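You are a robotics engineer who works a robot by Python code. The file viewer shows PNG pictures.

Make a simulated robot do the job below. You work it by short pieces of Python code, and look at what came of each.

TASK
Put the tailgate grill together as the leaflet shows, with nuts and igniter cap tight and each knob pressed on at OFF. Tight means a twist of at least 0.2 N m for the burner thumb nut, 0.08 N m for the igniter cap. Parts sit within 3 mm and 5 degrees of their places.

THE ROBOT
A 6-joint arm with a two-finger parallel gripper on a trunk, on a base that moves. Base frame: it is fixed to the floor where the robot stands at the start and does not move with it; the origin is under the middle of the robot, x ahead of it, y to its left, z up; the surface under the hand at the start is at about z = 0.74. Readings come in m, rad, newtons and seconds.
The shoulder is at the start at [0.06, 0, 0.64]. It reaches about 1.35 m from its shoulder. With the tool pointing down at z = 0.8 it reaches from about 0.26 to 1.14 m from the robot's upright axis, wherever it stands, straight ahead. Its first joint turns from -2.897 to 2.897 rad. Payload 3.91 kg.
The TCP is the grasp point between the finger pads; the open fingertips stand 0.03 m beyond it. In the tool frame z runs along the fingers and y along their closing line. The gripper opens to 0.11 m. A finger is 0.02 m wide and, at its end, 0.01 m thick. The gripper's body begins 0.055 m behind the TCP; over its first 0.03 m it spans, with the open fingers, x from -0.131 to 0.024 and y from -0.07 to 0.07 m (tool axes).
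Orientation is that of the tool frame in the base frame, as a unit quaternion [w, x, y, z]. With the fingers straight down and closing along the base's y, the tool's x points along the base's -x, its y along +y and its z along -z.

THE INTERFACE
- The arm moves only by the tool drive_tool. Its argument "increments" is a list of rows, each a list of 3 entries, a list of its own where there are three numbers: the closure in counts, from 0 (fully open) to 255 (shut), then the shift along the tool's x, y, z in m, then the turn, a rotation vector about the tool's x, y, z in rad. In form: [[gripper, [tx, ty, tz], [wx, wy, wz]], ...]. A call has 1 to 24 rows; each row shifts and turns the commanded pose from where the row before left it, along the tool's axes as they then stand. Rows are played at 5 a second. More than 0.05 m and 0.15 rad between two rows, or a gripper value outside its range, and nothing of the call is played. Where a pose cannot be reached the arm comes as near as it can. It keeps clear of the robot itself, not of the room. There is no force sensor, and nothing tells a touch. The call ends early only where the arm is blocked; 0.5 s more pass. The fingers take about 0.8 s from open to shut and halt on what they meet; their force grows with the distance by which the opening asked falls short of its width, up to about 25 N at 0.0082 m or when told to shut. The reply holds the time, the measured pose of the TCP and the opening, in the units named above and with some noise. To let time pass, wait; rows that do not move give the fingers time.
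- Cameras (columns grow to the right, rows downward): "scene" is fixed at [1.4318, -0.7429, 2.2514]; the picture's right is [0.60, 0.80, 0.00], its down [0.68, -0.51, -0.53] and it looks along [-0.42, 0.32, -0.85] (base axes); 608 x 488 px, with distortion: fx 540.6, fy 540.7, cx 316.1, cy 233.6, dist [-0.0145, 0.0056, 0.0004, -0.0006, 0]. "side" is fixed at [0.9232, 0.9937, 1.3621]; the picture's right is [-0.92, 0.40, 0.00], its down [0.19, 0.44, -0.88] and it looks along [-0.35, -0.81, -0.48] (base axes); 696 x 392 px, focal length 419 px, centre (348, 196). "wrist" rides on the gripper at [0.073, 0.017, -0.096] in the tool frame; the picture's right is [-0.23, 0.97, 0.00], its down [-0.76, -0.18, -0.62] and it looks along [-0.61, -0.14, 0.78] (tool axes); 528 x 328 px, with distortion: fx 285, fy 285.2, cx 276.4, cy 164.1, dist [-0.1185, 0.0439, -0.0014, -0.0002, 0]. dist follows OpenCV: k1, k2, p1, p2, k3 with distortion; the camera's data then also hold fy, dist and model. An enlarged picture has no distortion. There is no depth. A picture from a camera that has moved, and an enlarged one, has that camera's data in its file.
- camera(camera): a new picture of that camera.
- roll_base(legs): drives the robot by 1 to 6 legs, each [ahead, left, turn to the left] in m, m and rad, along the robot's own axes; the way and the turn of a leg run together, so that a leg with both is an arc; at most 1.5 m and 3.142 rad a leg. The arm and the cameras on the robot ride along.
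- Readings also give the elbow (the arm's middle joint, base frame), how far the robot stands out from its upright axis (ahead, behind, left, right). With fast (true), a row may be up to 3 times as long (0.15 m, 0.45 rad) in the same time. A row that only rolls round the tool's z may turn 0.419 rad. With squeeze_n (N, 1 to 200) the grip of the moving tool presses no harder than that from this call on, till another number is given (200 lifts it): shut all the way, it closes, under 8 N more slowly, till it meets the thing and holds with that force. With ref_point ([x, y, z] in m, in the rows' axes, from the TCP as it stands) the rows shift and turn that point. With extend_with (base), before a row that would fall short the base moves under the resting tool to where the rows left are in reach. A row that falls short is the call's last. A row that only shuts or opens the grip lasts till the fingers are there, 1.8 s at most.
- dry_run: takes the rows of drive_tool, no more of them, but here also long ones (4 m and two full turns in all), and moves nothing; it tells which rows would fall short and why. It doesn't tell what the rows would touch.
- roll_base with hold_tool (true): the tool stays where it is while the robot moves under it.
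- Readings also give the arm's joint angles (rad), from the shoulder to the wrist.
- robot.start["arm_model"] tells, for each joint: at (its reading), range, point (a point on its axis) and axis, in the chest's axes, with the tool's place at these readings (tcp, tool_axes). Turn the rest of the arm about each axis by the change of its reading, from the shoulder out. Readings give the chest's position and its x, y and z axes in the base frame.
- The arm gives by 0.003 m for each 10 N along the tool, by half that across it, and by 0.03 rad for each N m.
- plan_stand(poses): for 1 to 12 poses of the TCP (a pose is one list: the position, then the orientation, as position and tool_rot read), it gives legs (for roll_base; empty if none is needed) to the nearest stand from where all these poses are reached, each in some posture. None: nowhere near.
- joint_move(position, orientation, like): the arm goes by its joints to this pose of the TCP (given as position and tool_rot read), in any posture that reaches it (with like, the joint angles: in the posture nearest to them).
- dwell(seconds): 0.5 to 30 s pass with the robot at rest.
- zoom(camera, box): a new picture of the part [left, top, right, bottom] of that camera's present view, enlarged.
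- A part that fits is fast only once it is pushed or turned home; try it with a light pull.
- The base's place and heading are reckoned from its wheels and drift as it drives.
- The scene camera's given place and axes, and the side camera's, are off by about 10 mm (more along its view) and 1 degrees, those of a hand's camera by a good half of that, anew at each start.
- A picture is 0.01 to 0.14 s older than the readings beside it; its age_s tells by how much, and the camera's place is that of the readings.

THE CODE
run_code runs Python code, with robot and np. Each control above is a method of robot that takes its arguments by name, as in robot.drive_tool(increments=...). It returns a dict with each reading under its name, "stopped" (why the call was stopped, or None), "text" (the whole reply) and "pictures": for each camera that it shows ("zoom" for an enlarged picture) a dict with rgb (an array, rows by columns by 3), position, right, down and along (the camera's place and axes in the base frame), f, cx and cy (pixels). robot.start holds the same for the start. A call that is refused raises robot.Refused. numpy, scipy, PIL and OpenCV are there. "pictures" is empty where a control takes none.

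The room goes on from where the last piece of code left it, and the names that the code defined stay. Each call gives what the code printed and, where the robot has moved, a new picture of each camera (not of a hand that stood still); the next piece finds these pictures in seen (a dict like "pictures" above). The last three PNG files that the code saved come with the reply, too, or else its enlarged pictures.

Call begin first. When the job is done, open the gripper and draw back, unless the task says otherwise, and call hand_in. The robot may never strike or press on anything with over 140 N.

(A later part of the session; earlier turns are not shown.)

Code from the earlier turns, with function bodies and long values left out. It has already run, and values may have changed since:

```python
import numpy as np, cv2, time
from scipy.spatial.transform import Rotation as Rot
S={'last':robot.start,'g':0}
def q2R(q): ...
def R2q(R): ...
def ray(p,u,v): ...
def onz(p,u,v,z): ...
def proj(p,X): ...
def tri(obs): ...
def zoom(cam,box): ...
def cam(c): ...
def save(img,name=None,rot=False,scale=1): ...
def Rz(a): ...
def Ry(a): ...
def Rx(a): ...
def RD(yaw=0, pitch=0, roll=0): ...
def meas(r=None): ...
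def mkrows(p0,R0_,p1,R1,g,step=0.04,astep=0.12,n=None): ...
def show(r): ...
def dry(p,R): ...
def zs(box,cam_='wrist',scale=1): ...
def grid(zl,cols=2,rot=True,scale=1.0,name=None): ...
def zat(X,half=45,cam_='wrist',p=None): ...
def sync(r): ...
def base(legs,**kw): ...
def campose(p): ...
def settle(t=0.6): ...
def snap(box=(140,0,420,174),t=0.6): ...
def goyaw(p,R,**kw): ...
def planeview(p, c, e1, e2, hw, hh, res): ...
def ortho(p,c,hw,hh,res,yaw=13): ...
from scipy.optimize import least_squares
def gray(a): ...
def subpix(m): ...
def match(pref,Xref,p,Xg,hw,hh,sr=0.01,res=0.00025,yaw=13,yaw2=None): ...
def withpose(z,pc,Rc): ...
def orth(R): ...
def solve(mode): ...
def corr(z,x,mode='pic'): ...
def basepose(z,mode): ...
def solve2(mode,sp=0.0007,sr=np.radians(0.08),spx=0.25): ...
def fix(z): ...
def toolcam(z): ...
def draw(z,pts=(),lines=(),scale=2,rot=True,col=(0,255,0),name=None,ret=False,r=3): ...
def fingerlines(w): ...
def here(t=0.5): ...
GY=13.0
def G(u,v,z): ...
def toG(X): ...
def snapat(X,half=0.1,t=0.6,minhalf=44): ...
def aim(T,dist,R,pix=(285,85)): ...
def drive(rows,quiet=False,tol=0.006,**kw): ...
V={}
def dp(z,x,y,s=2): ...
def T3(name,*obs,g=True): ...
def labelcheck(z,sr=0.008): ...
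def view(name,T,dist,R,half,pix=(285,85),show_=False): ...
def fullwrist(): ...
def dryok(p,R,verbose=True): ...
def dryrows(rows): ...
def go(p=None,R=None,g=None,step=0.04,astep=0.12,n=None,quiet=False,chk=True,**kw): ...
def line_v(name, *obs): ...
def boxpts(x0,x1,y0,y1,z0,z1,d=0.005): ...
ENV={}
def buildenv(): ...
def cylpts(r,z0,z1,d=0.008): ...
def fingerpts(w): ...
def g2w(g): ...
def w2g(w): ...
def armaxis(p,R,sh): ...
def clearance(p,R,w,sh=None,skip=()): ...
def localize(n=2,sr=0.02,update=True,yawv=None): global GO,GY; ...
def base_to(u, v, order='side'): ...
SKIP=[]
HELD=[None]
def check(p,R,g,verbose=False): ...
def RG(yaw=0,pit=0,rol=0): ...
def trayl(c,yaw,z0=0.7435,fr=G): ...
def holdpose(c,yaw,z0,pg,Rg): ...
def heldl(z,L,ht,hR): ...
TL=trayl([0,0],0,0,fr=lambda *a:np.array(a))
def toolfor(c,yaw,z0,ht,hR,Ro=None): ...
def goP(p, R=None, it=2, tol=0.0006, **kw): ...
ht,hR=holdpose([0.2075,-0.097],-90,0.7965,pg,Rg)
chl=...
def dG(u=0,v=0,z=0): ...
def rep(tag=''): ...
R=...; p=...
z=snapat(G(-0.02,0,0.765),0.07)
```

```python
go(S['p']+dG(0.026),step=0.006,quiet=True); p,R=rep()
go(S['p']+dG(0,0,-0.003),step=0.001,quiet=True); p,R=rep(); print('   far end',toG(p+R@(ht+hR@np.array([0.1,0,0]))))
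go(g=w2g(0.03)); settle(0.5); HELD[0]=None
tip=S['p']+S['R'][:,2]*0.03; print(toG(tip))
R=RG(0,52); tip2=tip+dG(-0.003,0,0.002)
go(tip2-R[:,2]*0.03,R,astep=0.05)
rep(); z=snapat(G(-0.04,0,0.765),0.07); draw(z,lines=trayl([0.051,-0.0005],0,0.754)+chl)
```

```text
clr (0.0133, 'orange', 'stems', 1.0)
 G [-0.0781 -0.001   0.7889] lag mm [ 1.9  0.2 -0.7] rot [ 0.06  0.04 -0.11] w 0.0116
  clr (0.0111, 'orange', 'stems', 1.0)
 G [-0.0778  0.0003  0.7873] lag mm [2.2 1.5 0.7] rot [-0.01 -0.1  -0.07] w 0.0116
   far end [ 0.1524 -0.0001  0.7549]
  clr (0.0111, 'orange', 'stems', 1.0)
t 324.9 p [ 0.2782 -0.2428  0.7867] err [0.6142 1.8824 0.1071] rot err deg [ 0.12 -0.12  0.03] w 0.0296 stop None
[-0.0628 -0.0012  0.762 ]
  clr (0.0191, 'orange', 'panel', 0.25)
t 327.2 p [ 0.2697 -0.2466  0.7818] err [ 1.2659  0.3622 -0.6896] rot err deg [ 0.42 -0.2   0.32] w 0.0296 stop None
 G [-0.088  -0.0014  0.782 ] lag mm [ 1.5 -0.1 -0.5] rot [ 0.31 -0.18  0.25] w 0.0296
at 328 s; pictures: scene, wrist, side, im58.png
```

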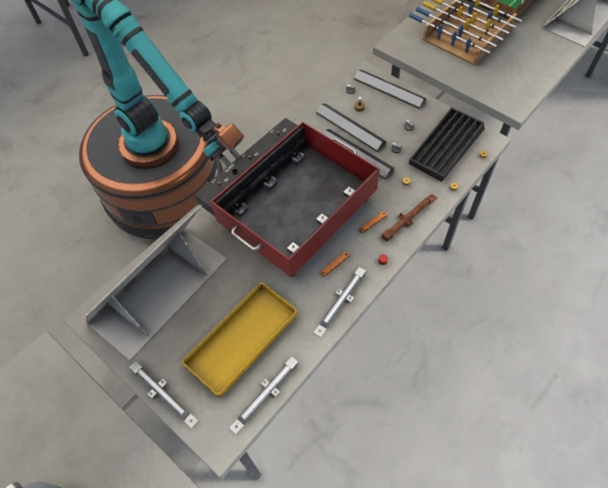

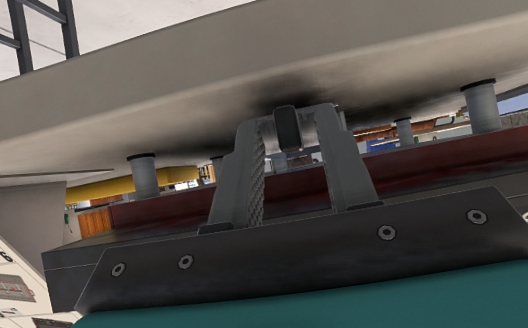

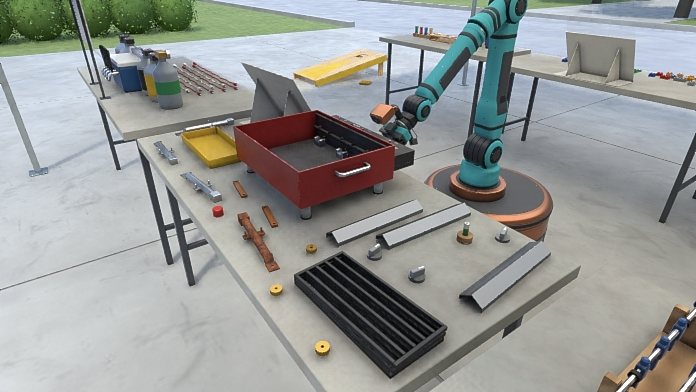

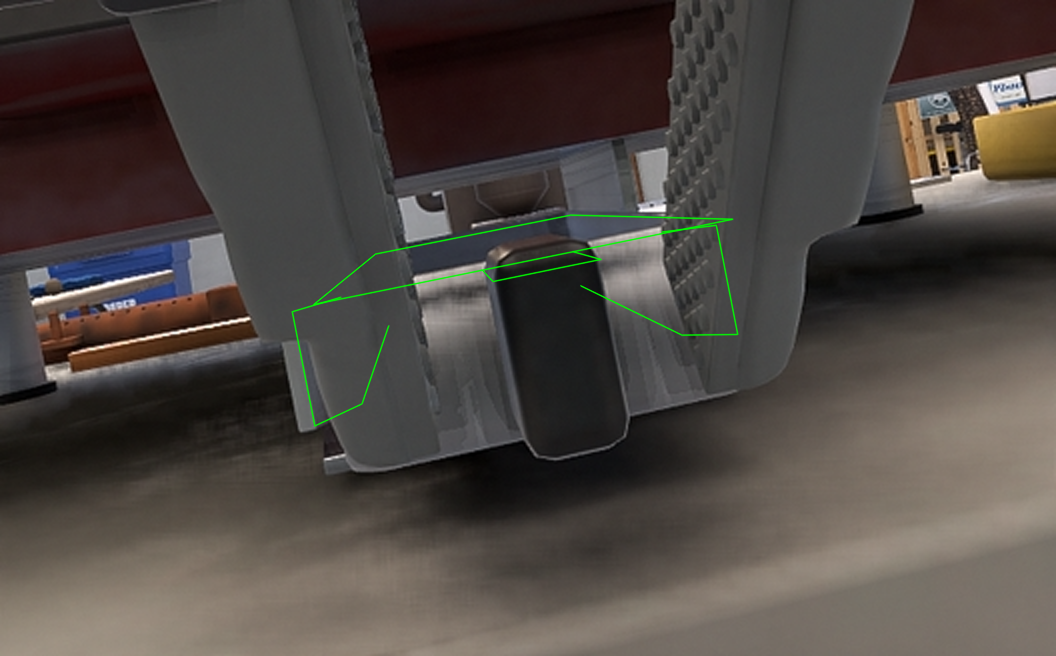

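```python
go(g=255,squeeze_n=6); settle(1.2); p0,_=rep()
ims=[]
def handlepic(): return zoom('wrist',[244,95,332,150])
ims.append(handlepic())
for i in range(8):
    go(S['p']+dG(0.004),step=0.002,quiet=True); p,R=rep(); print('    moved',((p-p0)@Rz(GY)*1000).round(1)); ims.append(handlepic())
    if ((p-S['p'])@Rz(GY))[0]<-0.0008: break
grid(ims,cols=3)
```

```text
t 330.2 p [ 0.2701 -0.2469  0.7822] err [ 1.6659  0.0622 -0.2896] rot err deg [0.23 0.08 0.36] w 0.0119 stop None
 G [-0.0874 -0.0012  0.782 ] lag mm [ 2.1  0.  -0.5] rot [0.27 0.07 0.26] w 0.0116
 G [-0.0837 -0.0013  0.7824] lag mm [ 1.7 -0.  -0.1] rot [0.27 0.06 0.26] w 0.0116
    moved [ 3.6 -0.   0.4]
 G [-0.0809 -0.0008  0.7817] lag mm [ 0.6  0.4 -0.8] rot [0.23 0.06 0.29] w 0.0116
    moved [ 6.5  0.4 -0.3]
 G [-0.0761 -0.0001  0.7822] lag mm [ 1.4  1.2 -0.3] rot [0.26 0.1  0.28] w 0.0116
    moved [11.3  1.2  0.2]
 G [-0.0727  0.0003  0.7818] lag mm [ 0.7  1.6 -0.7] rot [0.29 0.14 0.31] w 0.0116
    moved [14.7  1.6 -0.2]
 G [-0.0678  0.0004  0.781 ] lag mm [ 1.7  1.6 -1.5] rot [0.26 0.16 0.28] w 0.0116
    moved [19.6  1.6 -1. ]
 G [-0.0662 -0.0002  0.782 ] lag mm [-0.8  1.1 -0.5] rot [0.26 0.18 0.28] w 0.0119
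    moved [21.2  1.1 -0. ]
  clr (0.0182, 'fingers', 'panel', 1.0)
 G [-0.0607 -0.0007  0.7811] lag mm [ 0.7  0.5 -1.4] rot [ 0.21 -0.24  0.24] w 0.0119
    moved [26.7  0.5 -0.9]
  clr (0.0158, 'fingers', 'panel', 1.0)
 G [-0.0571 -0.0004  0.7814] lag mm [ 0.3  0.9 -1.1] rot [ 0.15 -0.23  0.2 ] w 0.0119
    moved [30.3  0.9 -0.6]
at 343 s; pictures: scene, wrist, side, im59.png
```

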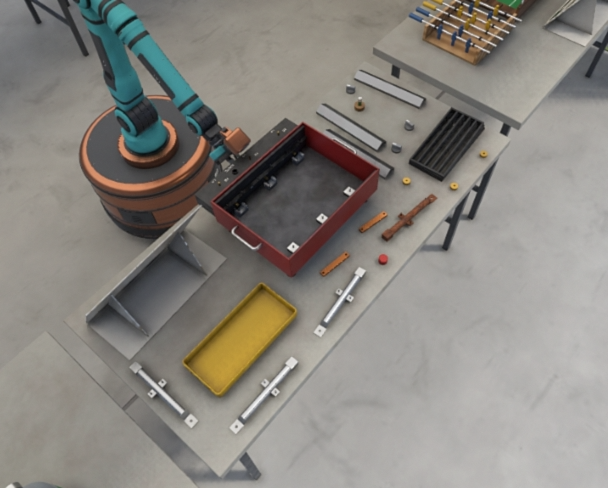

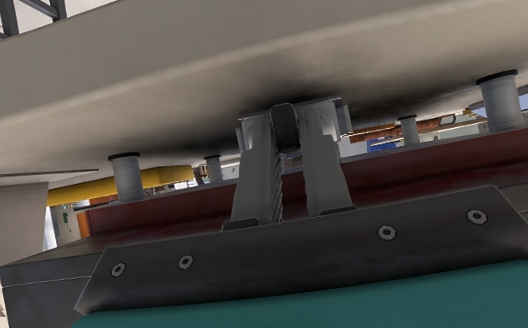

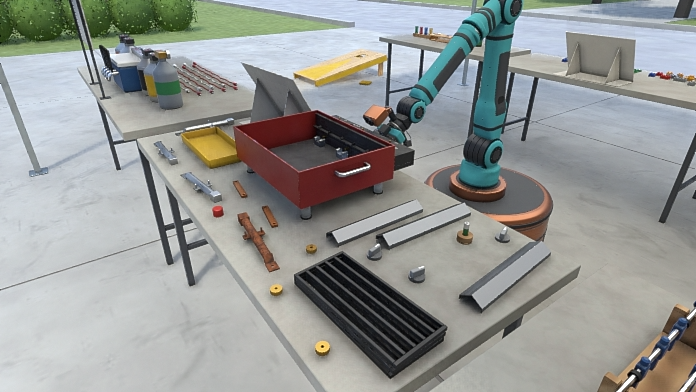

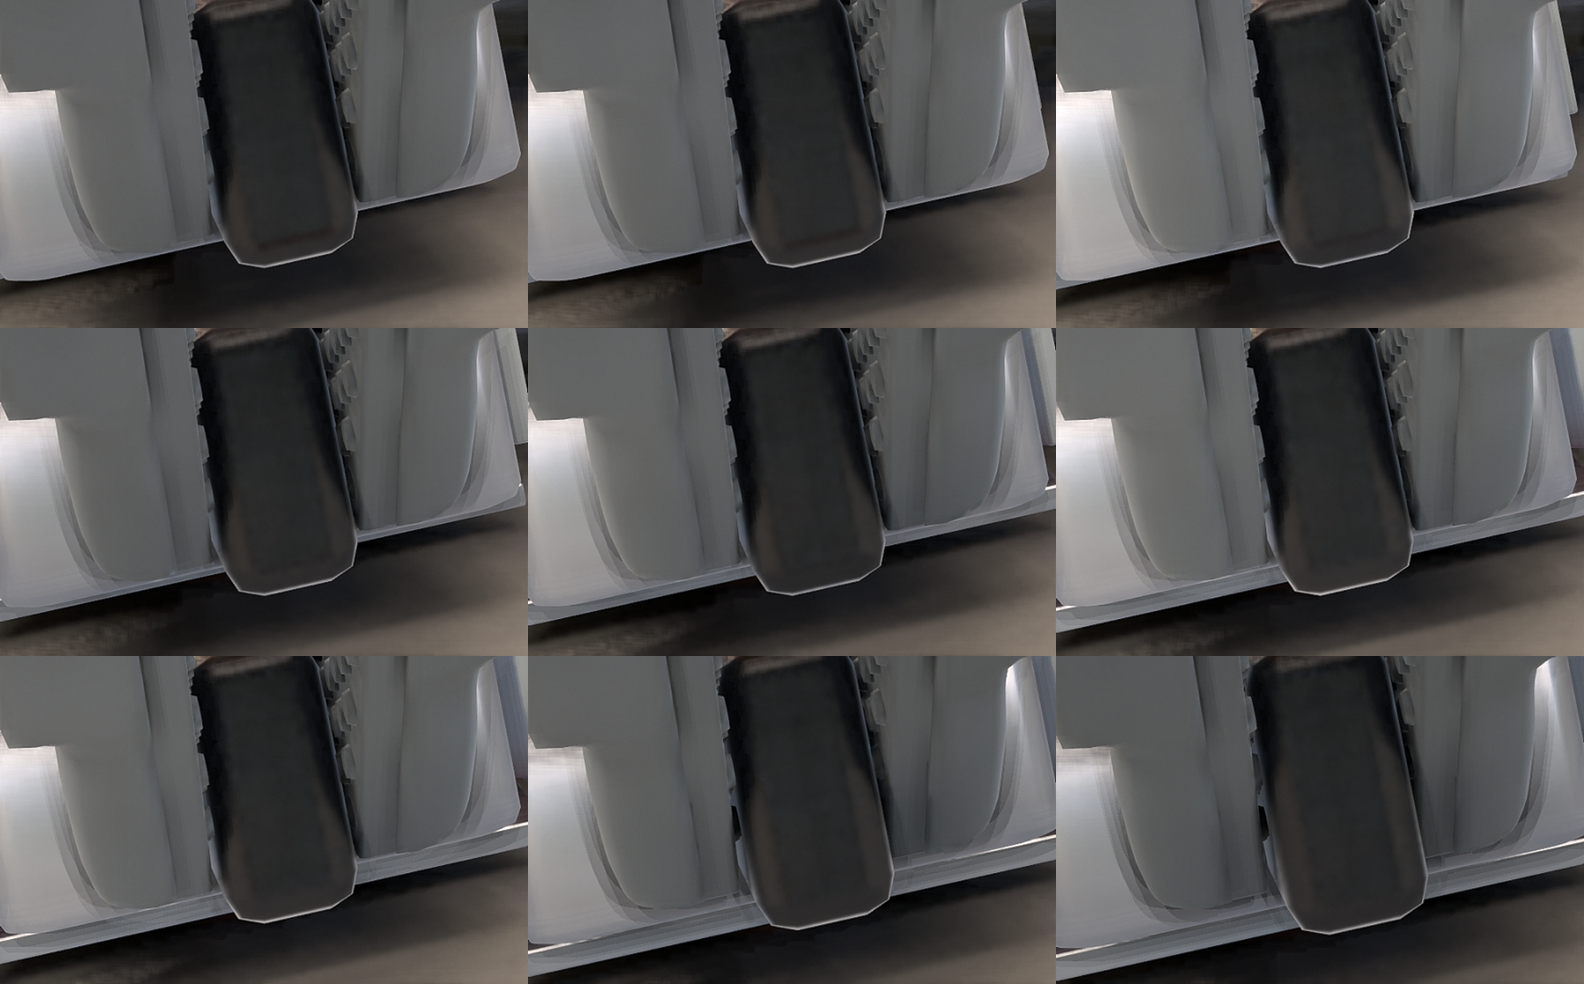

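```python
go(g=w2g(0.035),squeeze_n=200); settle(0.5)
go(S['p']+dG(-0.05,0,0.01),step=0.012)
go(G(-0.16,0,0.86),RG(0,40),g=0)
V['tr1']=snapat(G(-0.03,0,0.765),0.06); draw(V['tr1'],lines=trayl([0.073,-0.0005],0,0.754)+chl)
SKIP[:]=[]
go(G(-0.12,0,1.0),RG(0,10))
localize(update=False)
```

```text
clr (0.0158, 'fingers', 'panel', 1.0)
t 343.3 p [ 0.2993 -0.2378  0.7827] err [-0.2435  1.6652  0.2104] rot err deg [ 0.17 -0.23  0.32] w 0.0352 stop None
t 346.0 p [ 0.2524 -0.2499  0.7906] err [ 1.4649  1.2793 -1.8896] rot err deg [ 0.17 -0.23  0.32] w 0.0351 stop None
t 347.1 p [ 0.2004 -0.2618  0.8584] err [ 0.8399  0.4816 -1.6   ] rot err deg [ 0.21 -0.28  0.08] w 0.1098 stop None
t 349.5 p [ 0.2386 -0.2514  0.9992] err [ 0.1532  1.5103 -0.8   ] rot err deg [ 0.34 -0.24  0.08] w 0.1098 stop None
n 7 shift in G mm [-0.41  0.4  -0.  ] yaw 13.61 scale 0.9987
n 7 shift in G mm [-0.26  0.45 -0.  ] yaw 13.65 scale 0.9982
at 353 s; pictures: scene, wrist, side, im60.png
```

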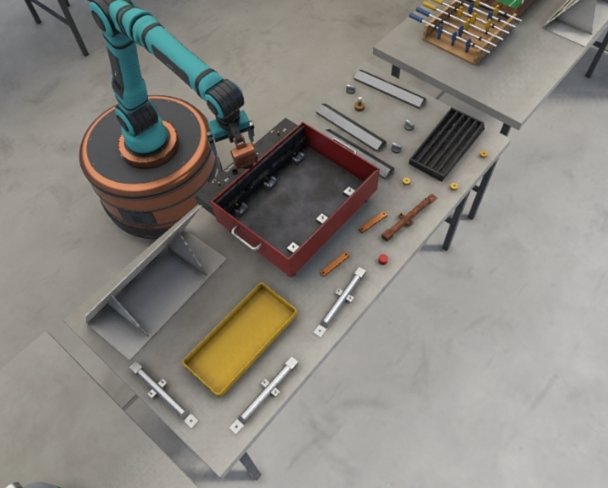

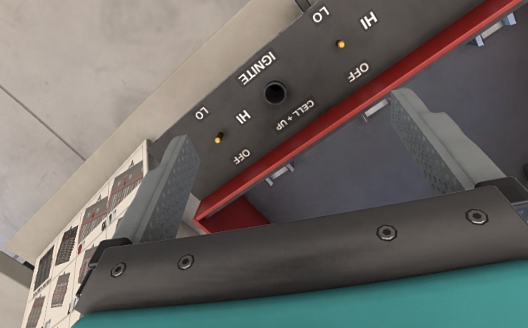

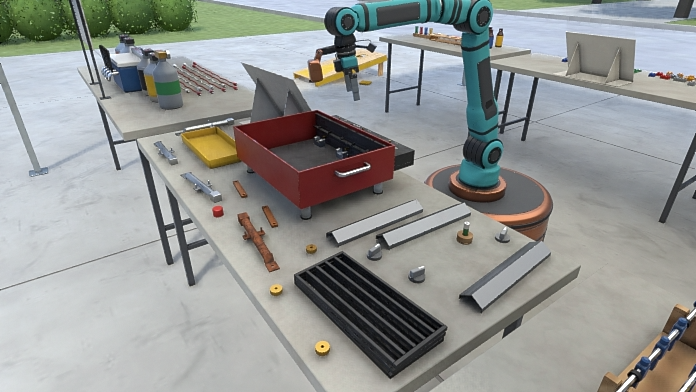

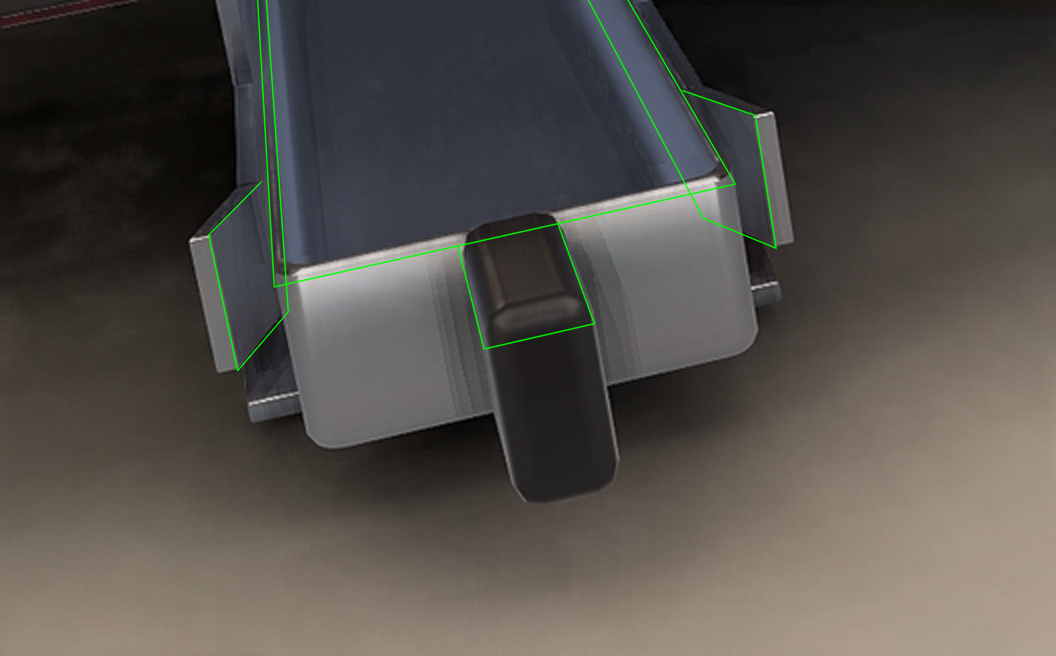

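```python
go(G(-0.2,0,1.05),RG(0,0))
V['sc1']=zoom('scene',[180,105,400,282]); save(V['sc1'],scale=2)
V['sd1']=zoom('side',[220,55,440,230]); save(V['sd1'],scale=2)
V['sc0']=cam('scene'); V['sd0']=cam('side')
```

```text
t 355.2 p [ 0.1614 -0.2727  1.0477] err [ 0.7266 -1.0471 -2.3   ] rot err deg [ 0.37 -0.19  0.35] w 0.1098 stop None
at 355 s; pictures: scene, wrist, side, im61.png, im62.png
```

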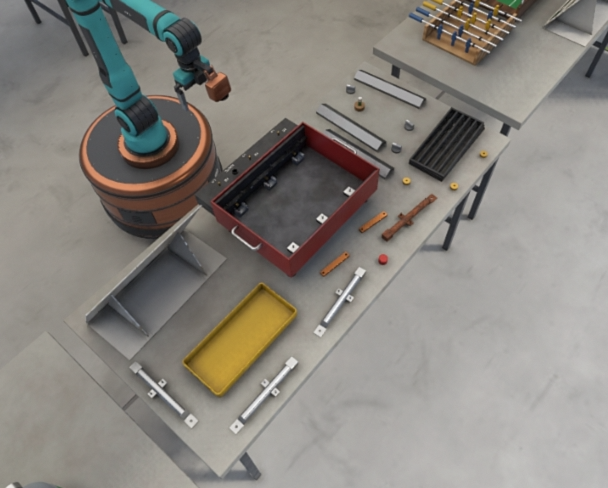

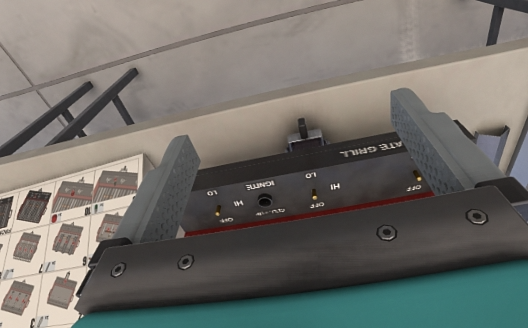

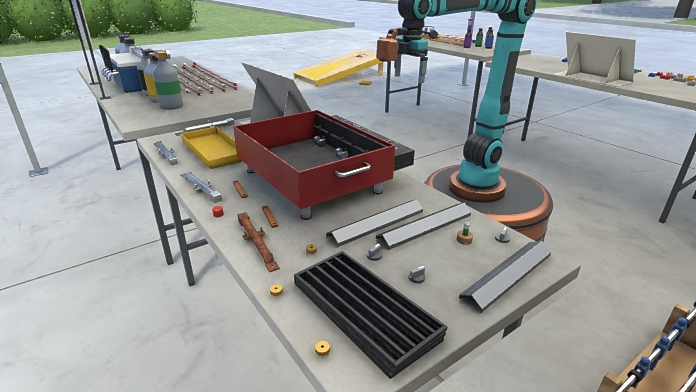

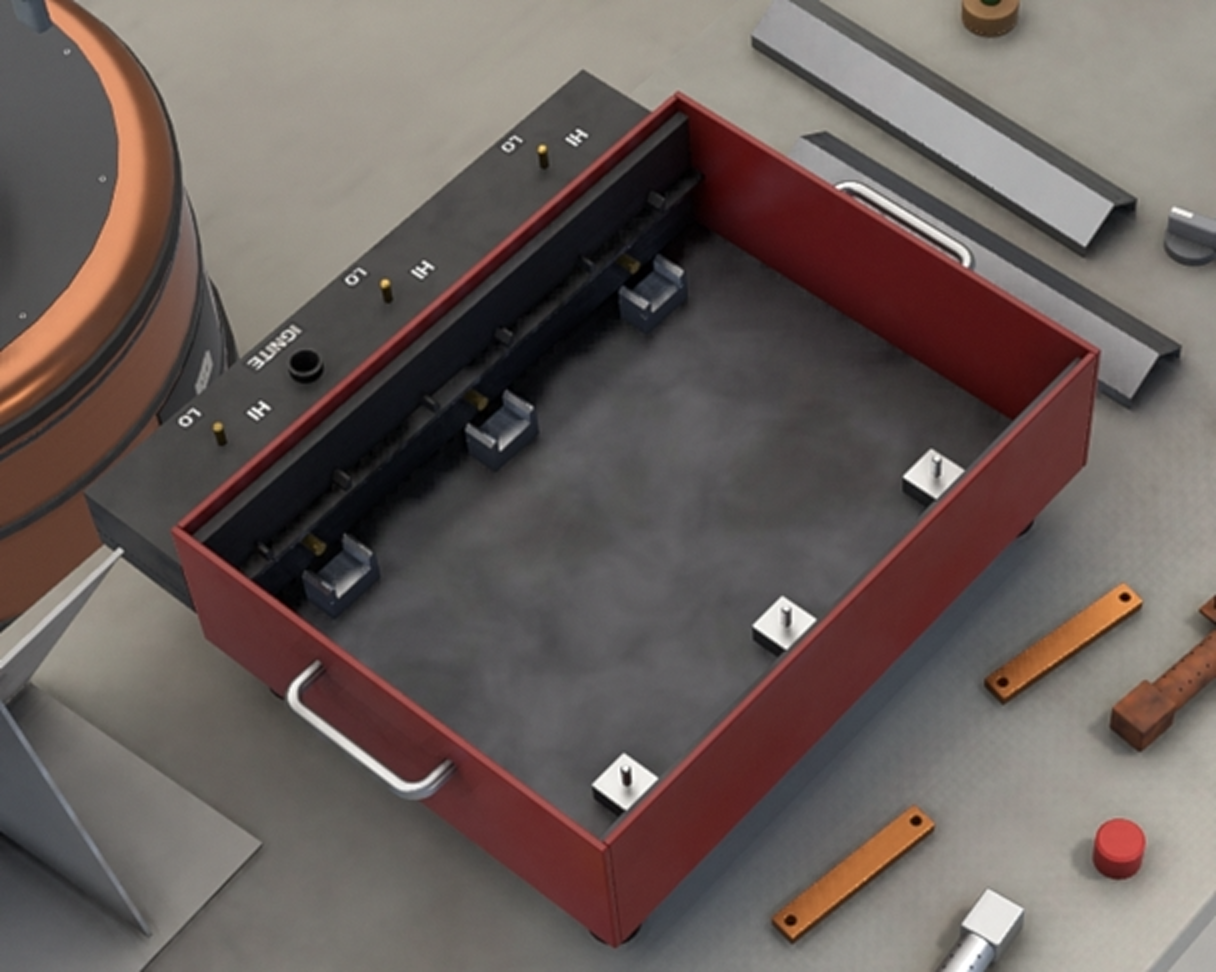

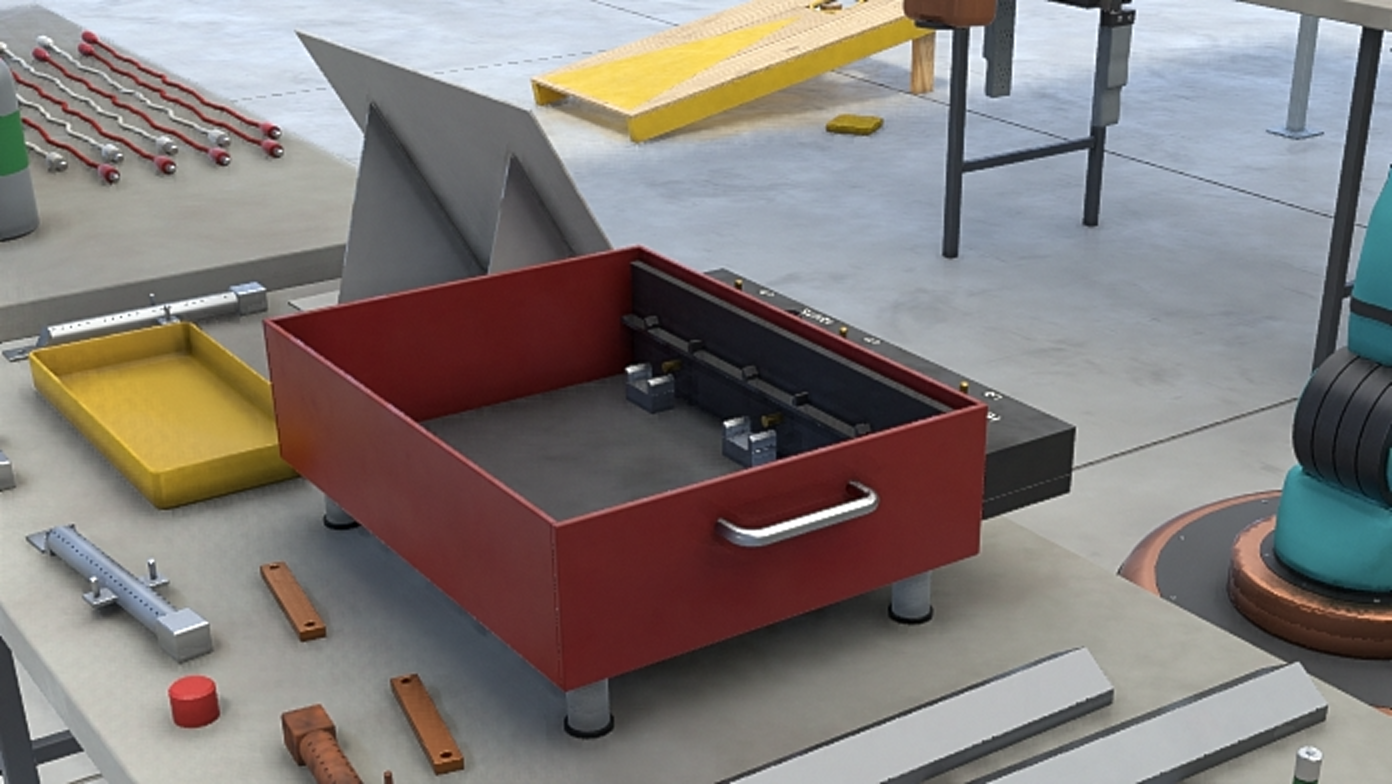

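```python
def gcam(p):  # camera re-expressed in the first grill frame (nominal)
    GO0=np.array([0.3493,-0.2323,0]);M=Rz(13.0); pc,Rc=campose(p); return (pc-GO0)@M, M.T@orth(Rc)
def fitfixed(p,obs):
    pc,Rc=gcam(p)
    def f(x):
        c=withpose(p,pc+x[:3],Rc@Rot.from_rotvec(x[3:]).as_matrix())
        r=[(proj(c,X)-(np.array([a,b])+0.5)/2+0.5) for X,a,b in obs]
        return np.concatenate(r+[x[:3]/0.015,x[3:]/0.02])
    s=least_squares(f,np.zeros(6),x_scale=0.001); print(s.x*1000,s.fun[:-6].round(1))
    return pc+s.x[:3],Rc@Rot.from_rotvec(s.x[3:]).as_matrix()
hw,zr=0.217,0.8975
FIX={}
FIX['scene']=fitfixed(V['sc1'],[([.044,hw,zr],678,92),([.37,hw,zr],1100,351),([.044,-hw,zr],171,530),([.37,-hw,zr],609,848),([.312,.14,.827],936,457),([.312,0,.827],786,609),([.312,-.14,.827],626,767),([.1037,-.2828,1.0035],122,551),([-.0365,-hw,.8655],85,492),([-.0365,hw,.8655],583,70)])
FIX['side']=fitfixed(V['sd1'],[([.044,-hw,zr],640,245),([.37,-hw,zr],263,321),([.37,hw,zr],555,525),([.044,hw,zr],987,404),([.1037,-.2828,1.0035],531,111),([.129,-.703,1.0035],296,31),([-.0365,hw,.8655],1075,427)])
def inG(p,name): return withpose(p,*FIX[name])
sc=inG(V['sc0'],'scene'); sd=inG(V['sd0'],'side')
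ZT=0.7416
PARTS={}
for n,(u,v,z) in dict(A_head=(136,368,.764),A_tab=(191,421,.745),B_head=(292,362,.764),B_tab=(237,427,.745),C_head=(361,272,.764),C_tab=(320,331,.745),nut1=(407,180,.755),nut2=(454,186,.755),nut3=(483,154,.755),cap=(383,258,.765),strip1=(336,263,.745),strip2=(374,221,.745),knob1=(397,147,.76),knob2=(409,124,.76),knob3=(350,88,.76),batt=(360,100,.79),grate=(447,142,.78),tent1=(360,154,.76),tent2=(351,126,.76),tent3=(389,88,.76),rusty=(409,217,.76)).items():
    PARTS[n]=onz(sc,u,v,z); print(n,PARTS[n])
for n,(u,v) in dict(c1=(222,475),c2=(509,140),c3=(365,61),c4=(62,322)).items(): print(n,onz(sc,u,v,ZT))
```

```text
[ -1.5507  -5.3857  -7.8893  15.5681 -12.127    7.6479] [-0.8  0.3  0.4  0.4  0.3  0.4 -1.3  2.1 -0.  -0.1  0.3 -1.5  0.5 -0.9  0.7 -0.8 -0.1 -0.  -0.1  0.1]
[ -3.8663  15.2846  -9.8345   5.259  -11.908  -11.7982] [ 0.4  0.7  0.1 -0.4 -0.   0.3  0.5  0.9 -0.1 -0.2 -0.4 -0.1 -0.5 -1.1]
A_head [ 0.2115 -0.7033  0.764 ]
A_tab [ 0.432  -0.7027  0.745 ]
B_head [ 0.5385 -0.4086  0.764 ]
B_tab [ 0.5388 -0.634   0.745 ]
C_head [ 0.5131 -0.0556  0.764 ]
C_tab [ 0.5346 -0.2806  0.745 ]
nut1 [0.4129 0.3392 0.755 ]
nut2 [0.5531 0.4205 0.755 ]
nut3 [0.5559 0.61   0.755 ]
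cap [0.5363 0.0277 0.765 ]
strip1 [ 0.4267 -0.0715  0.745 ]
strip2 [0.4236 0.1341 0.745 ]
knob1 [0.3    0.4374 0.76  ]
knob2 [0.2687 0.5587 0.76  ]
knob3 [-0.0209  0.5717  0.76  ]
batt [0.0681 0.5175 0.79  ]
grate [0.4336 0.5546 0.78  ]
tent1 [0.2167 0.3262 0.76  ]
tent2 [0.1074 0.4136 0.76  ]
tent3 [0.0978 0.6684 0.76  ]
rusty [0.5087 0.2118 0.76  ]
c1 [ 0.5923 -0.7443  0.7416]
c2 [0.5917 0.7422 0.7416]
c3 [-0.0837  0.7539  0.7416]
c4 [-0.0829 -0.754   0.7416]
at 355 s; pictures: none, as the robot has not moved
```

```python
ENV['table']=boxpts(-0.083,0.593,-0.755,0.755,0.705,0.7416,0.007)
ENV['table2']=boxpts(-0.2,0.9,-1.0,-0.83,0.70,0.75,0.015)
buildenv()
def tp(u,v,z,yaw,pit=0):
    R=RG(yaw,pit); return G(u,v,z)-R[:,2]*0.03,R
def evalbase(poses,us,vs,w=0.04,top=8):
    out=[]
    for bu in us:
        for bv in vs:
            sh=G(bu,bv,0.64); m=(1,); Dm=0; Dn=9
            for i,(p,R) in enumerate(poses):
                D=np.linalg.norm(p-R[:,2]*0.205-sh); Dm=max(Dm,D); Dn=min(Dn,D)
                c=[x for x in clearance(p,R,w,sh=sh) if x[1] in('fore','upper','wrist')]
                if c and c[0][0]<m[0]: m=c[0]+(i,)
            if Dm<1.09 and Dn>0.43: out.append((m,bu,bv,round(Dm,3),round(Dn,3)))
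    for o in sorted(out,key=lambda o:(-o[0][0],o[3]))[:top]: print(o)
poses=[tp(0.335,-0.703,0.745,0,15),tp(0.5386,-0.533,0.745,-90,15),tp(0.525,-0.18,0.745,-85,15)]+[tp(0.212,v,0.814,0,15) for v in (-0.14,0,0.14)]
evalbase(poses,[-0.3,-0.35,-0.4,-0.45],[-0.5,-0.4,-0.3,-0.2,-0.1,0],top=14)
```

```text
((0.0057, 'fore', 'leaflet', 0), -0.3, -0.3, np.float64(0.918), np.float64(0.624))
((0.0052, 'fore', 'leaflet', 0), -0.3, -0.2, np.float64(0.942), np.float64(0.607))
((0.0043, 'fore', 'leaflet', 0), -0.3, -0.4, np.float64(0.928), np.float64(0.657))
((0.0022, 'fore', 'leaflet', 0), -0.3, -0.5, np.float64(0.963), np.float64(0.694))
((0.0006, 'upper', 'panel', 1), -0.3, -0.1, np.float64(0.976), np.float64(0.605))
((-0.0004, 'fore', 'leaflet', 0), -0.35, -0.3, np.float64(0.964), np.float64(0.661))
((-0.0004, 'fore', 'leaflet', 0), -0.35, -0.4, np.float64(0.972), np.float64(0.693))
((-0.0013, 'fore', 'leaflet', 0), -0.35, -0.5, np.float64(1.006), np.float64(0.736))
((-0.0024, 'fore', 'leaflet', 0), -0.35, -0.2, np.float64(0.987), np.float64(0.645))
((-0.0057, 'fore', 'leaflet', 0), -0.4, -0.5, np.float64(1.049), np.float64(0.771))
((-0.0058, 'fore', 'leaflet', 0), -0.4, -0.4, np.float64(1.017), np.float64(0.73))
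((-0.007, 'fore', 'leaflet', 0), -0.4, -0.3, np.float64(1.01), np.float64(0.7))
((-0.0081, 'fore', 'leaflet', 0), -0.35, -0.1, np.float64(1.019), np.float64(0.643))
((-0.0104, 'fore', 'leaflet', 0), -0.4, -0.2, np.float64(1.032), np.float64(0.684))
at 355 s; pictures: none, as the robot has not moved
```

```python
poses=[tp(0.347,-0.703,0.745,0,7),tp(0.5386,-0.548,0.745,-90,7),tp(0.527,-0.195,0.745,-85,7)]+[tp(0.227,v,0.814,0,7) for v in (-0.14,0,0.14)]
evalbase(poses,[-0.3,-0.33],[-0.4,-0.3,-0.25,-0.2],top=8)
print(clearance(*poses[4],0.04)[:4])
go(G(-0.15,0.2,1.17),RG(0,0))
base_to(-0.31,-0.27)
S['p'],S['R']=here()
go(G(0.1,0,1.1),RG(0,0))
localize()
print(toG(S['last']['chest position']))
```

```text
((0.0278, 'fore', 'leaflet', 0), -0.3, -0.3, np.float64(0.93), np.float64(0.663))
((0.0276, 'fore', 'leaflet', 0), -0.3, -0.4, np.float64(0.921), np.float64(0.694))
((0.027, 'fore', 'leaflet', 0), -0.3, -0.25, np.float64(0.944), np.float64(0.653))
((0.0254, 'fore', 'leaflet', 0), -0.3, -0.2, np.float64(0.959), np.float64(0.646))
((0.0238, 'fore', 'leaflet', 0), -0.33, -0.4, np.float64(0.948), np.float64(0.716))
((0.0231, 'fore', 'leaflet', 0), -0.33, -0.3, np.float64(0.958), np.float64(0.686))
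((0.0217, 'fore', 'leaflet', 0), -0.33, -0.25, np.float64(0.97), np.float64(0.676))
((0.0195, 'fore', 'leaflet', 0), -0.33, -0.2, np.float64(0.985), np.float64(0.67))
[(0.0173, 'fingers', 'floor'), (0.0212, 'orange', 'walls'), (0.0283, 'orange', 'ledges')]
t 357.7 p [ 0.1611 -0.0672  1.1686] err [-1.3252 -1.695  -1.4   ] rot err deg [ 0.48 -0.17  0.46] w 0.1098 stop None
clock: 360.7
position: [0.5858, -0.2384, 1.1682]
tool_rot: [0.002, -0.121, 0.993, 0.004]
gripper_width: 0.1098
joint angles: [-0.579, -0.009, 0.0, 1.4, 0.003, 1.742, 0.353]
elbow: [0.1411, -0.5398, 1.2323]
robot x, y, heading: [0.0454, -0.564, 0.016]
stands out: [0.679, 0.305, 0.387, 0.305]
chest position: [0.1102, -0.5596, 0.639]
chest axes: [[0.9999, 0.015, -0.0027], [-0.015, 0.9999, -0.0011], [0.0027, 0.0011, 1.0]]
t 362.6 p [ 0.4521 -0.2038  1.1   ] err [-0.2239 -2.432   0.    ] rot err deg [-0.34 -0.04  0.35] w 0.1098 stop None
n 7 shift in G mm [-5.15  4.87 -0.  ] yaw 13.99 scale 1.0028
n 7 shift in G mm [-5.07  4.51 -0.  ] yaw 13.85 scale 0.9978
GO [ 0.3487 -0.2215  0.    ] GY 13.922376210898303
[-0.3147 -0.273   0.6389]
at 367 s; pictures: scene, wrist, side, 572_zoom.png, 576_zoom.png
```

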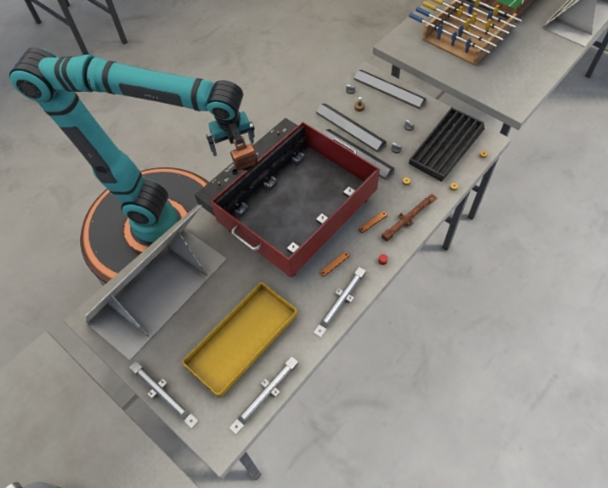

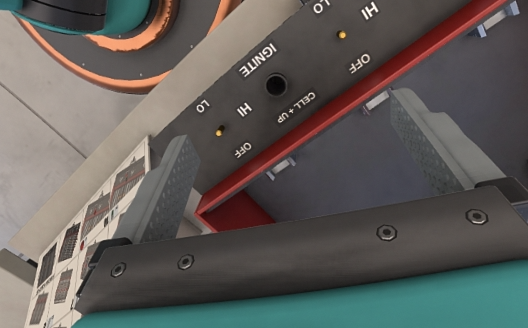

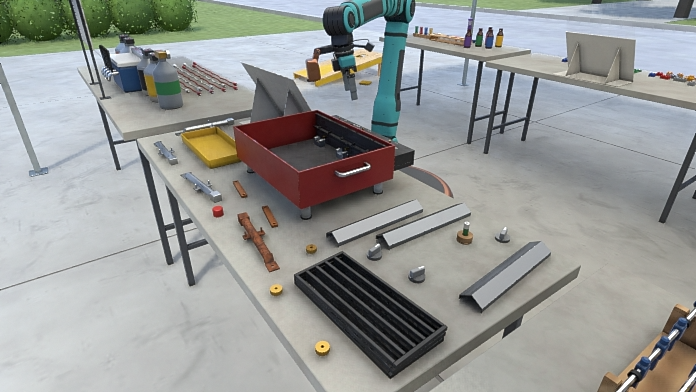

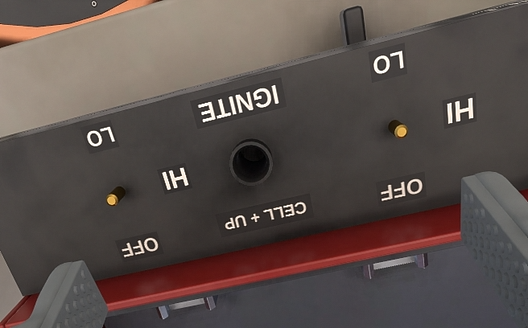

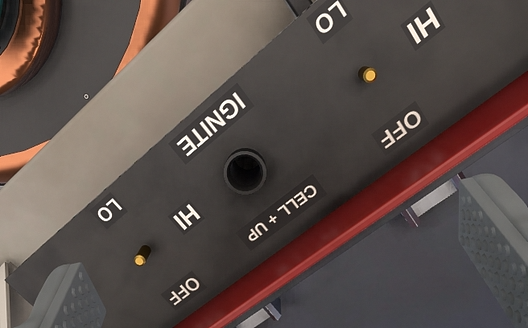

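```python
go(G(0.4,-0.15,1.05),RG(0,0))
view('b1',G(0.524,-0.168,0.755),0.36,RG(10,0),0.145,pix=(285,45),show_=True)
view('b2',G(0.53,-0.2,0.755),0.36,RG(-90,0),0.2,pix=(285,95),show_=True)
view('b3',G(0.524,-0.168,0.755),0.36,RG(90,0),0.2,pix=(285,95),show_=True)
```

```text
t 370.0 p [ 0.7712 -0.2697  1.0502] err [-1.8509  1.1416  0.2   ] rot err deg [-0.01  0.11  0.09] w 0.1098 stop None
at 384 s; pictures: scene, wrist, side, im63.png, im64.png, im65.png
```

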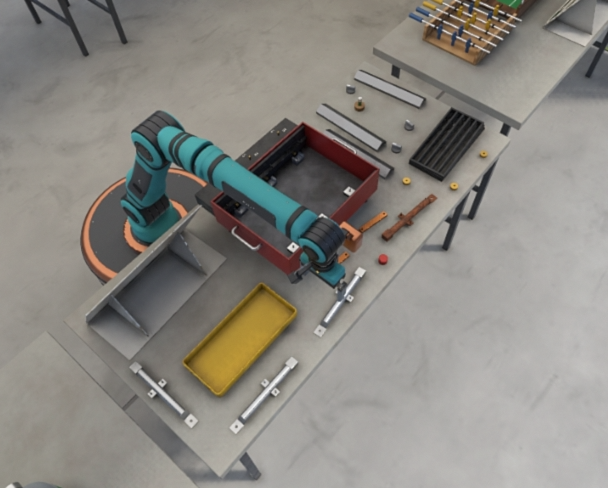

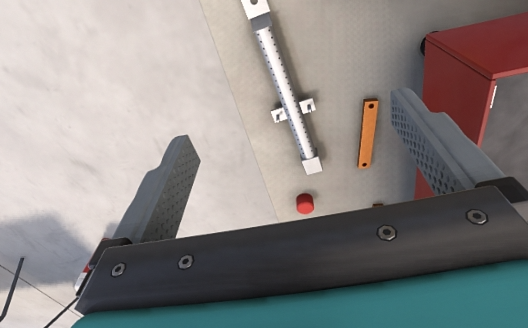

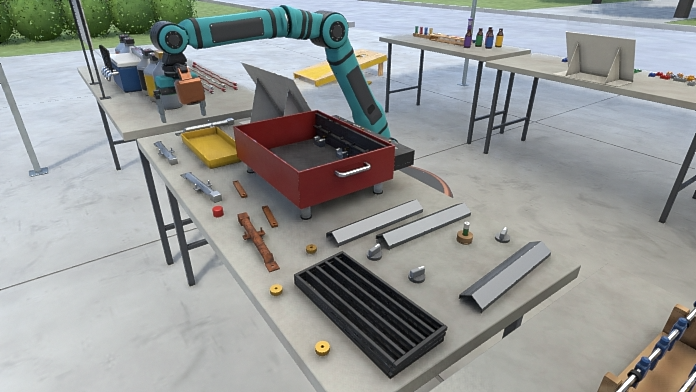

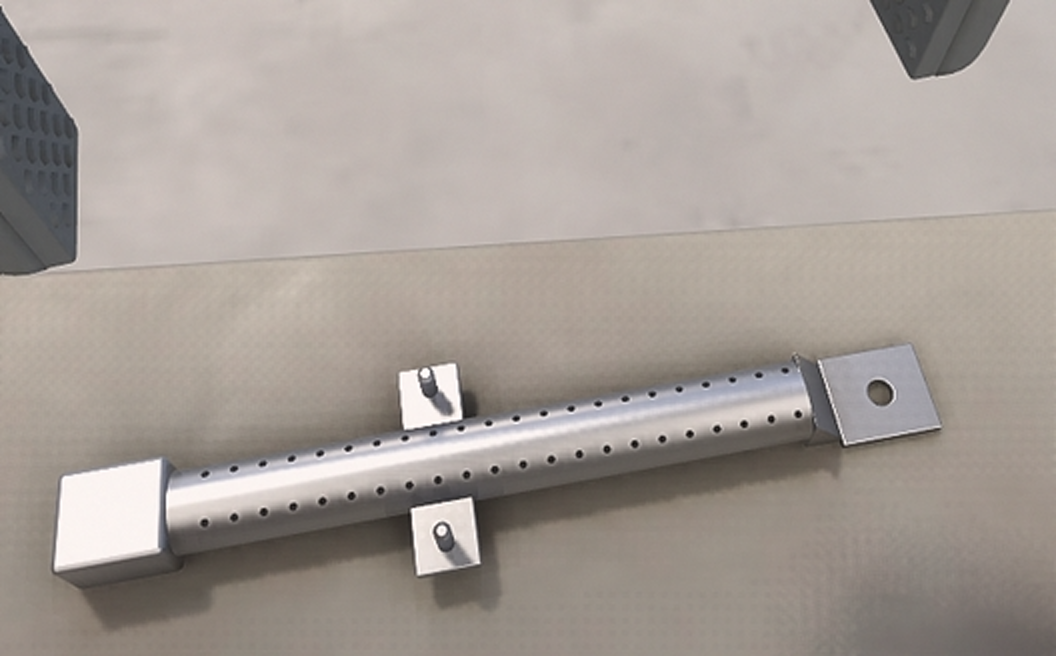

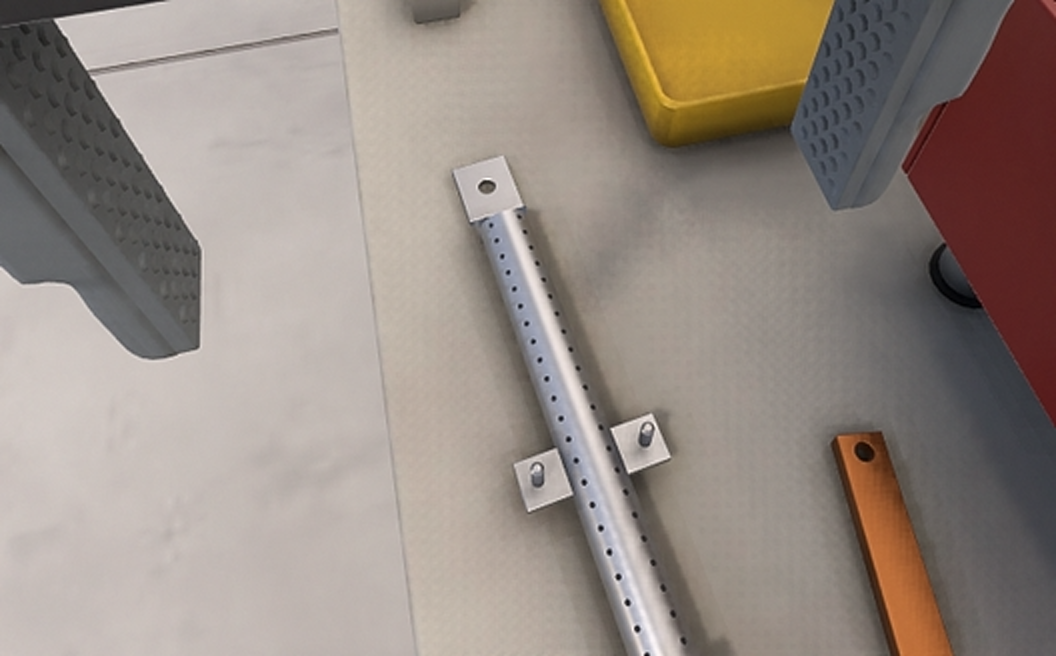

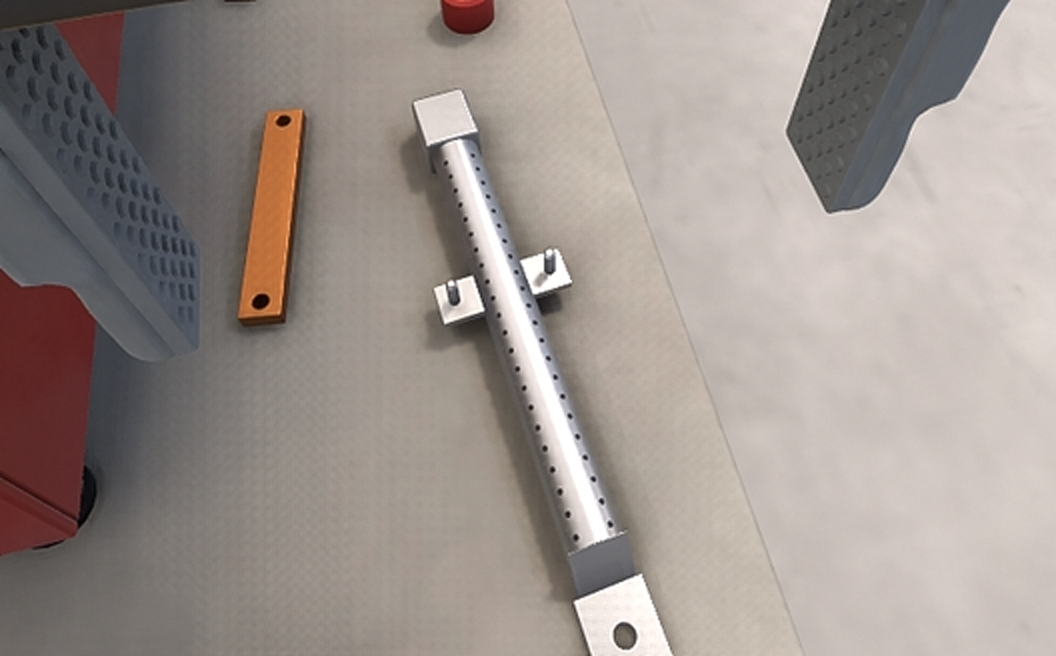

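```python
bp={}
bp['hole']=T3('hole',('b1',880,391),('b2',486,186),('b3',624,635))
bp['pin+']=T3('pin+u',('b1',425,374),('b2',537,468),('b3',551,254))
bp['pin-']=T3('pin-u',('b1',442,530),('b2',648,428),('b3',452,286))
bp['e1']=T3('ear',('b1',399,373),('b2',529,512),('b3',560,250))
bp['e2']=T3('ear',('b1',456,362),('b2',513,463),('b3',572,285))
bp['h1']=T3('h++',('b1',62,476),('b3',460,89))
bp['h2']=T3('h+-',('b1',163,458),('b3',478,134))
bp['h3']=T3('h--',('b1',163,552),('b3',427,146))
bp['h4']=T3('h-+',('b1',53,571),('b3',414,101))
bp['t1']=T3('t+-',('b1',911,344),('b2',452,169))
bp['t2']=T3('t--',('b1',942,428),('b2',504,155))
bp['t3']=T3('t++',('b1',819,360),('b3',642,575))
T3('strip hole',('b2',865,452),('b3',261,301))
T3('strip corner',('b2',832,437),('b3',284,315))
hc=toG(np.mean([bp[k] for k in ('h1','h2','h3','h4')],0)); ho=toG(bp['hole'])
yawC=np.degrees(np.arctan2(*(ho-hc)[[1,0]])); print(yawC)
for k,X in bp.items(): print(k,((toG(X)-[ho[0],ho[1],ZT])@Rz(yawC)*1000).round(1))
```

```text
hole [ 0.533  -0.2774  0.7432] res mm [0.6 0.9 1.2]
pin+u [ 0.5397 -0.141   0.7665] res mm [1.  0.7 0.6]
pin-u [ 0.4977 -0.1455  0.7662] res mm [1.  0.5 1. ]
ear [ 0.5455 -0.1315  0.7512] res mm [0.8 0.4 0.5]
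ear [ 0.5472 -0.1491  0.7516] res mm [1.2 0.6 1.1]
h++ [ 0.5189 -0.0391  0.7618] res mm [0.9 0.9]
h+- [ 0.5228 -0.0655  0.7583] res mm [1. 1.]
h-- [ 0.498  -0.0699  0.7619] res mm [0.6 0.6]
h-+ [ 0.4957 -0.0407  0.7607] res mm [0.4 0.4]
t+- [ 0.5473 -0.2903  0.7436] res mm [0.5 0.5]
t-- [ 0.5218 -0.2931  0.7429] res mm [0.4 0.4]
t++ [ 0.544  -0.2609  0.7415] res mm [0.6 0.6]
strip hole [ 0.4173 -0.1238  0.7471] res mm [0.5 0.5]
strip corner [ 0.4264 -0.1321  0.746 ] res mm [0.7 0.7]
-83.82455849186155
hole [0.  0.  1.6]
pin+ [-134.9   21.3   24.9]
pin- [-134.9  -21.    24.6]
e1 [-143.6   28.1    9.6]
e2 [-126.    27.9   10. ]
h1 [-238.4   11.6   20.2]
h2 [-211.7   12.6   16.7]
h3 [-210.1  -12.5   20.3]
h4 [-239.3  -11.7   19.1]
t1 [14.4 12.8  2. ]
t2 [ 14.5 -12.8   1.3]
t3 [-15.2  12.7  -0.1]
at 384 s; pictures: none, as the robot has not moved
```

```python
def circ(c,r,n=24): return [np.array(c)+r*np.array([np.cos(t),np.sin(t),0]) for t in np.linspace(0,2*np.pi,n+1)]
def rect(x0,x1,y0,y1,z): return [np.array(a) for a in [[x0,y0,z],[x1,y0,z],[x1,y1,z],[x0,y1,z],[x0,y0,z]]]
BL=[circ([0,0,.002],.004),rect(-.0147,.0147,-.0128,.0128,.002),rect(-.239,-.211,-.012,.012,.02),rect(-.144,-.126,-.028,.028,.01),circ([-.135,.021,.025],.0015),circ([-.135,-.021,.025],.0015)]
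burnP=np.vstack([boxpts(-.239,-.211,-.012,.012,0,.02),boxpts(-.211,-.015,-.01,.01,0,.02),boxpts(-.144,-.126,-.028,.028,0.007,.025),boxpts(-.015,.015,-.013,.013,0,.002)])
def objl(L,c,yaw,z0): return [[G(*(np.array([c[0],c[1],z0])+Rz(yaw)@x)) for x in l] for l in L]
def bgrip(c,yaw,xg=-0.085,pit=7):
    t=np.array([c[0],c[1],ZT+0.0032])+Rz(yaw)@np.array([xg,0,0]); return tp(*t,yaw,pit)
cB,yB=[0.533,-0.2774],-83.85
p,R=bgrip(cB,yB)
go(G(0.5,-0.19,1.0),RG(0,0)); go([p[0],p[1],0.95],R,g=w2g(0.045))
go(p+dG(0,0,0.06)-Rz(GY+yB)[:,0]*0.0)
z=snapat(G(0.528,-0.23,0.75),0.1); draw(z,lines=objl(BL,cB,yB,ZT))
z=snapat(G(*cB,0.744),0.03,t=0); draw(z,lines=objl(BL,cB,yB,ZT))
```

```text
t 387.1 p [ 0.8802 -0.2852  1.0005] err [0.4626 0.4058 0.5   ] rot err deg [0.19 0.37 0.33] w 0.1098 stop None
t 390.2 p [ 0.902  -0.2787  0.9491] err [-0.3696  0.5271 -0.9   ] rot err deg [ 0.07  0.1  -0.  ] w 0.0453 stop None
t 391.5 p [ 0.9033 -0.2768  0.8341] err [ 0.9304  2.4271 -0.4764] rot err deg [0.06 0.11 0.16] w 0.0453 stop None
at 392 s; pictures: scene, wrist, side, im66.png, im67.png
```

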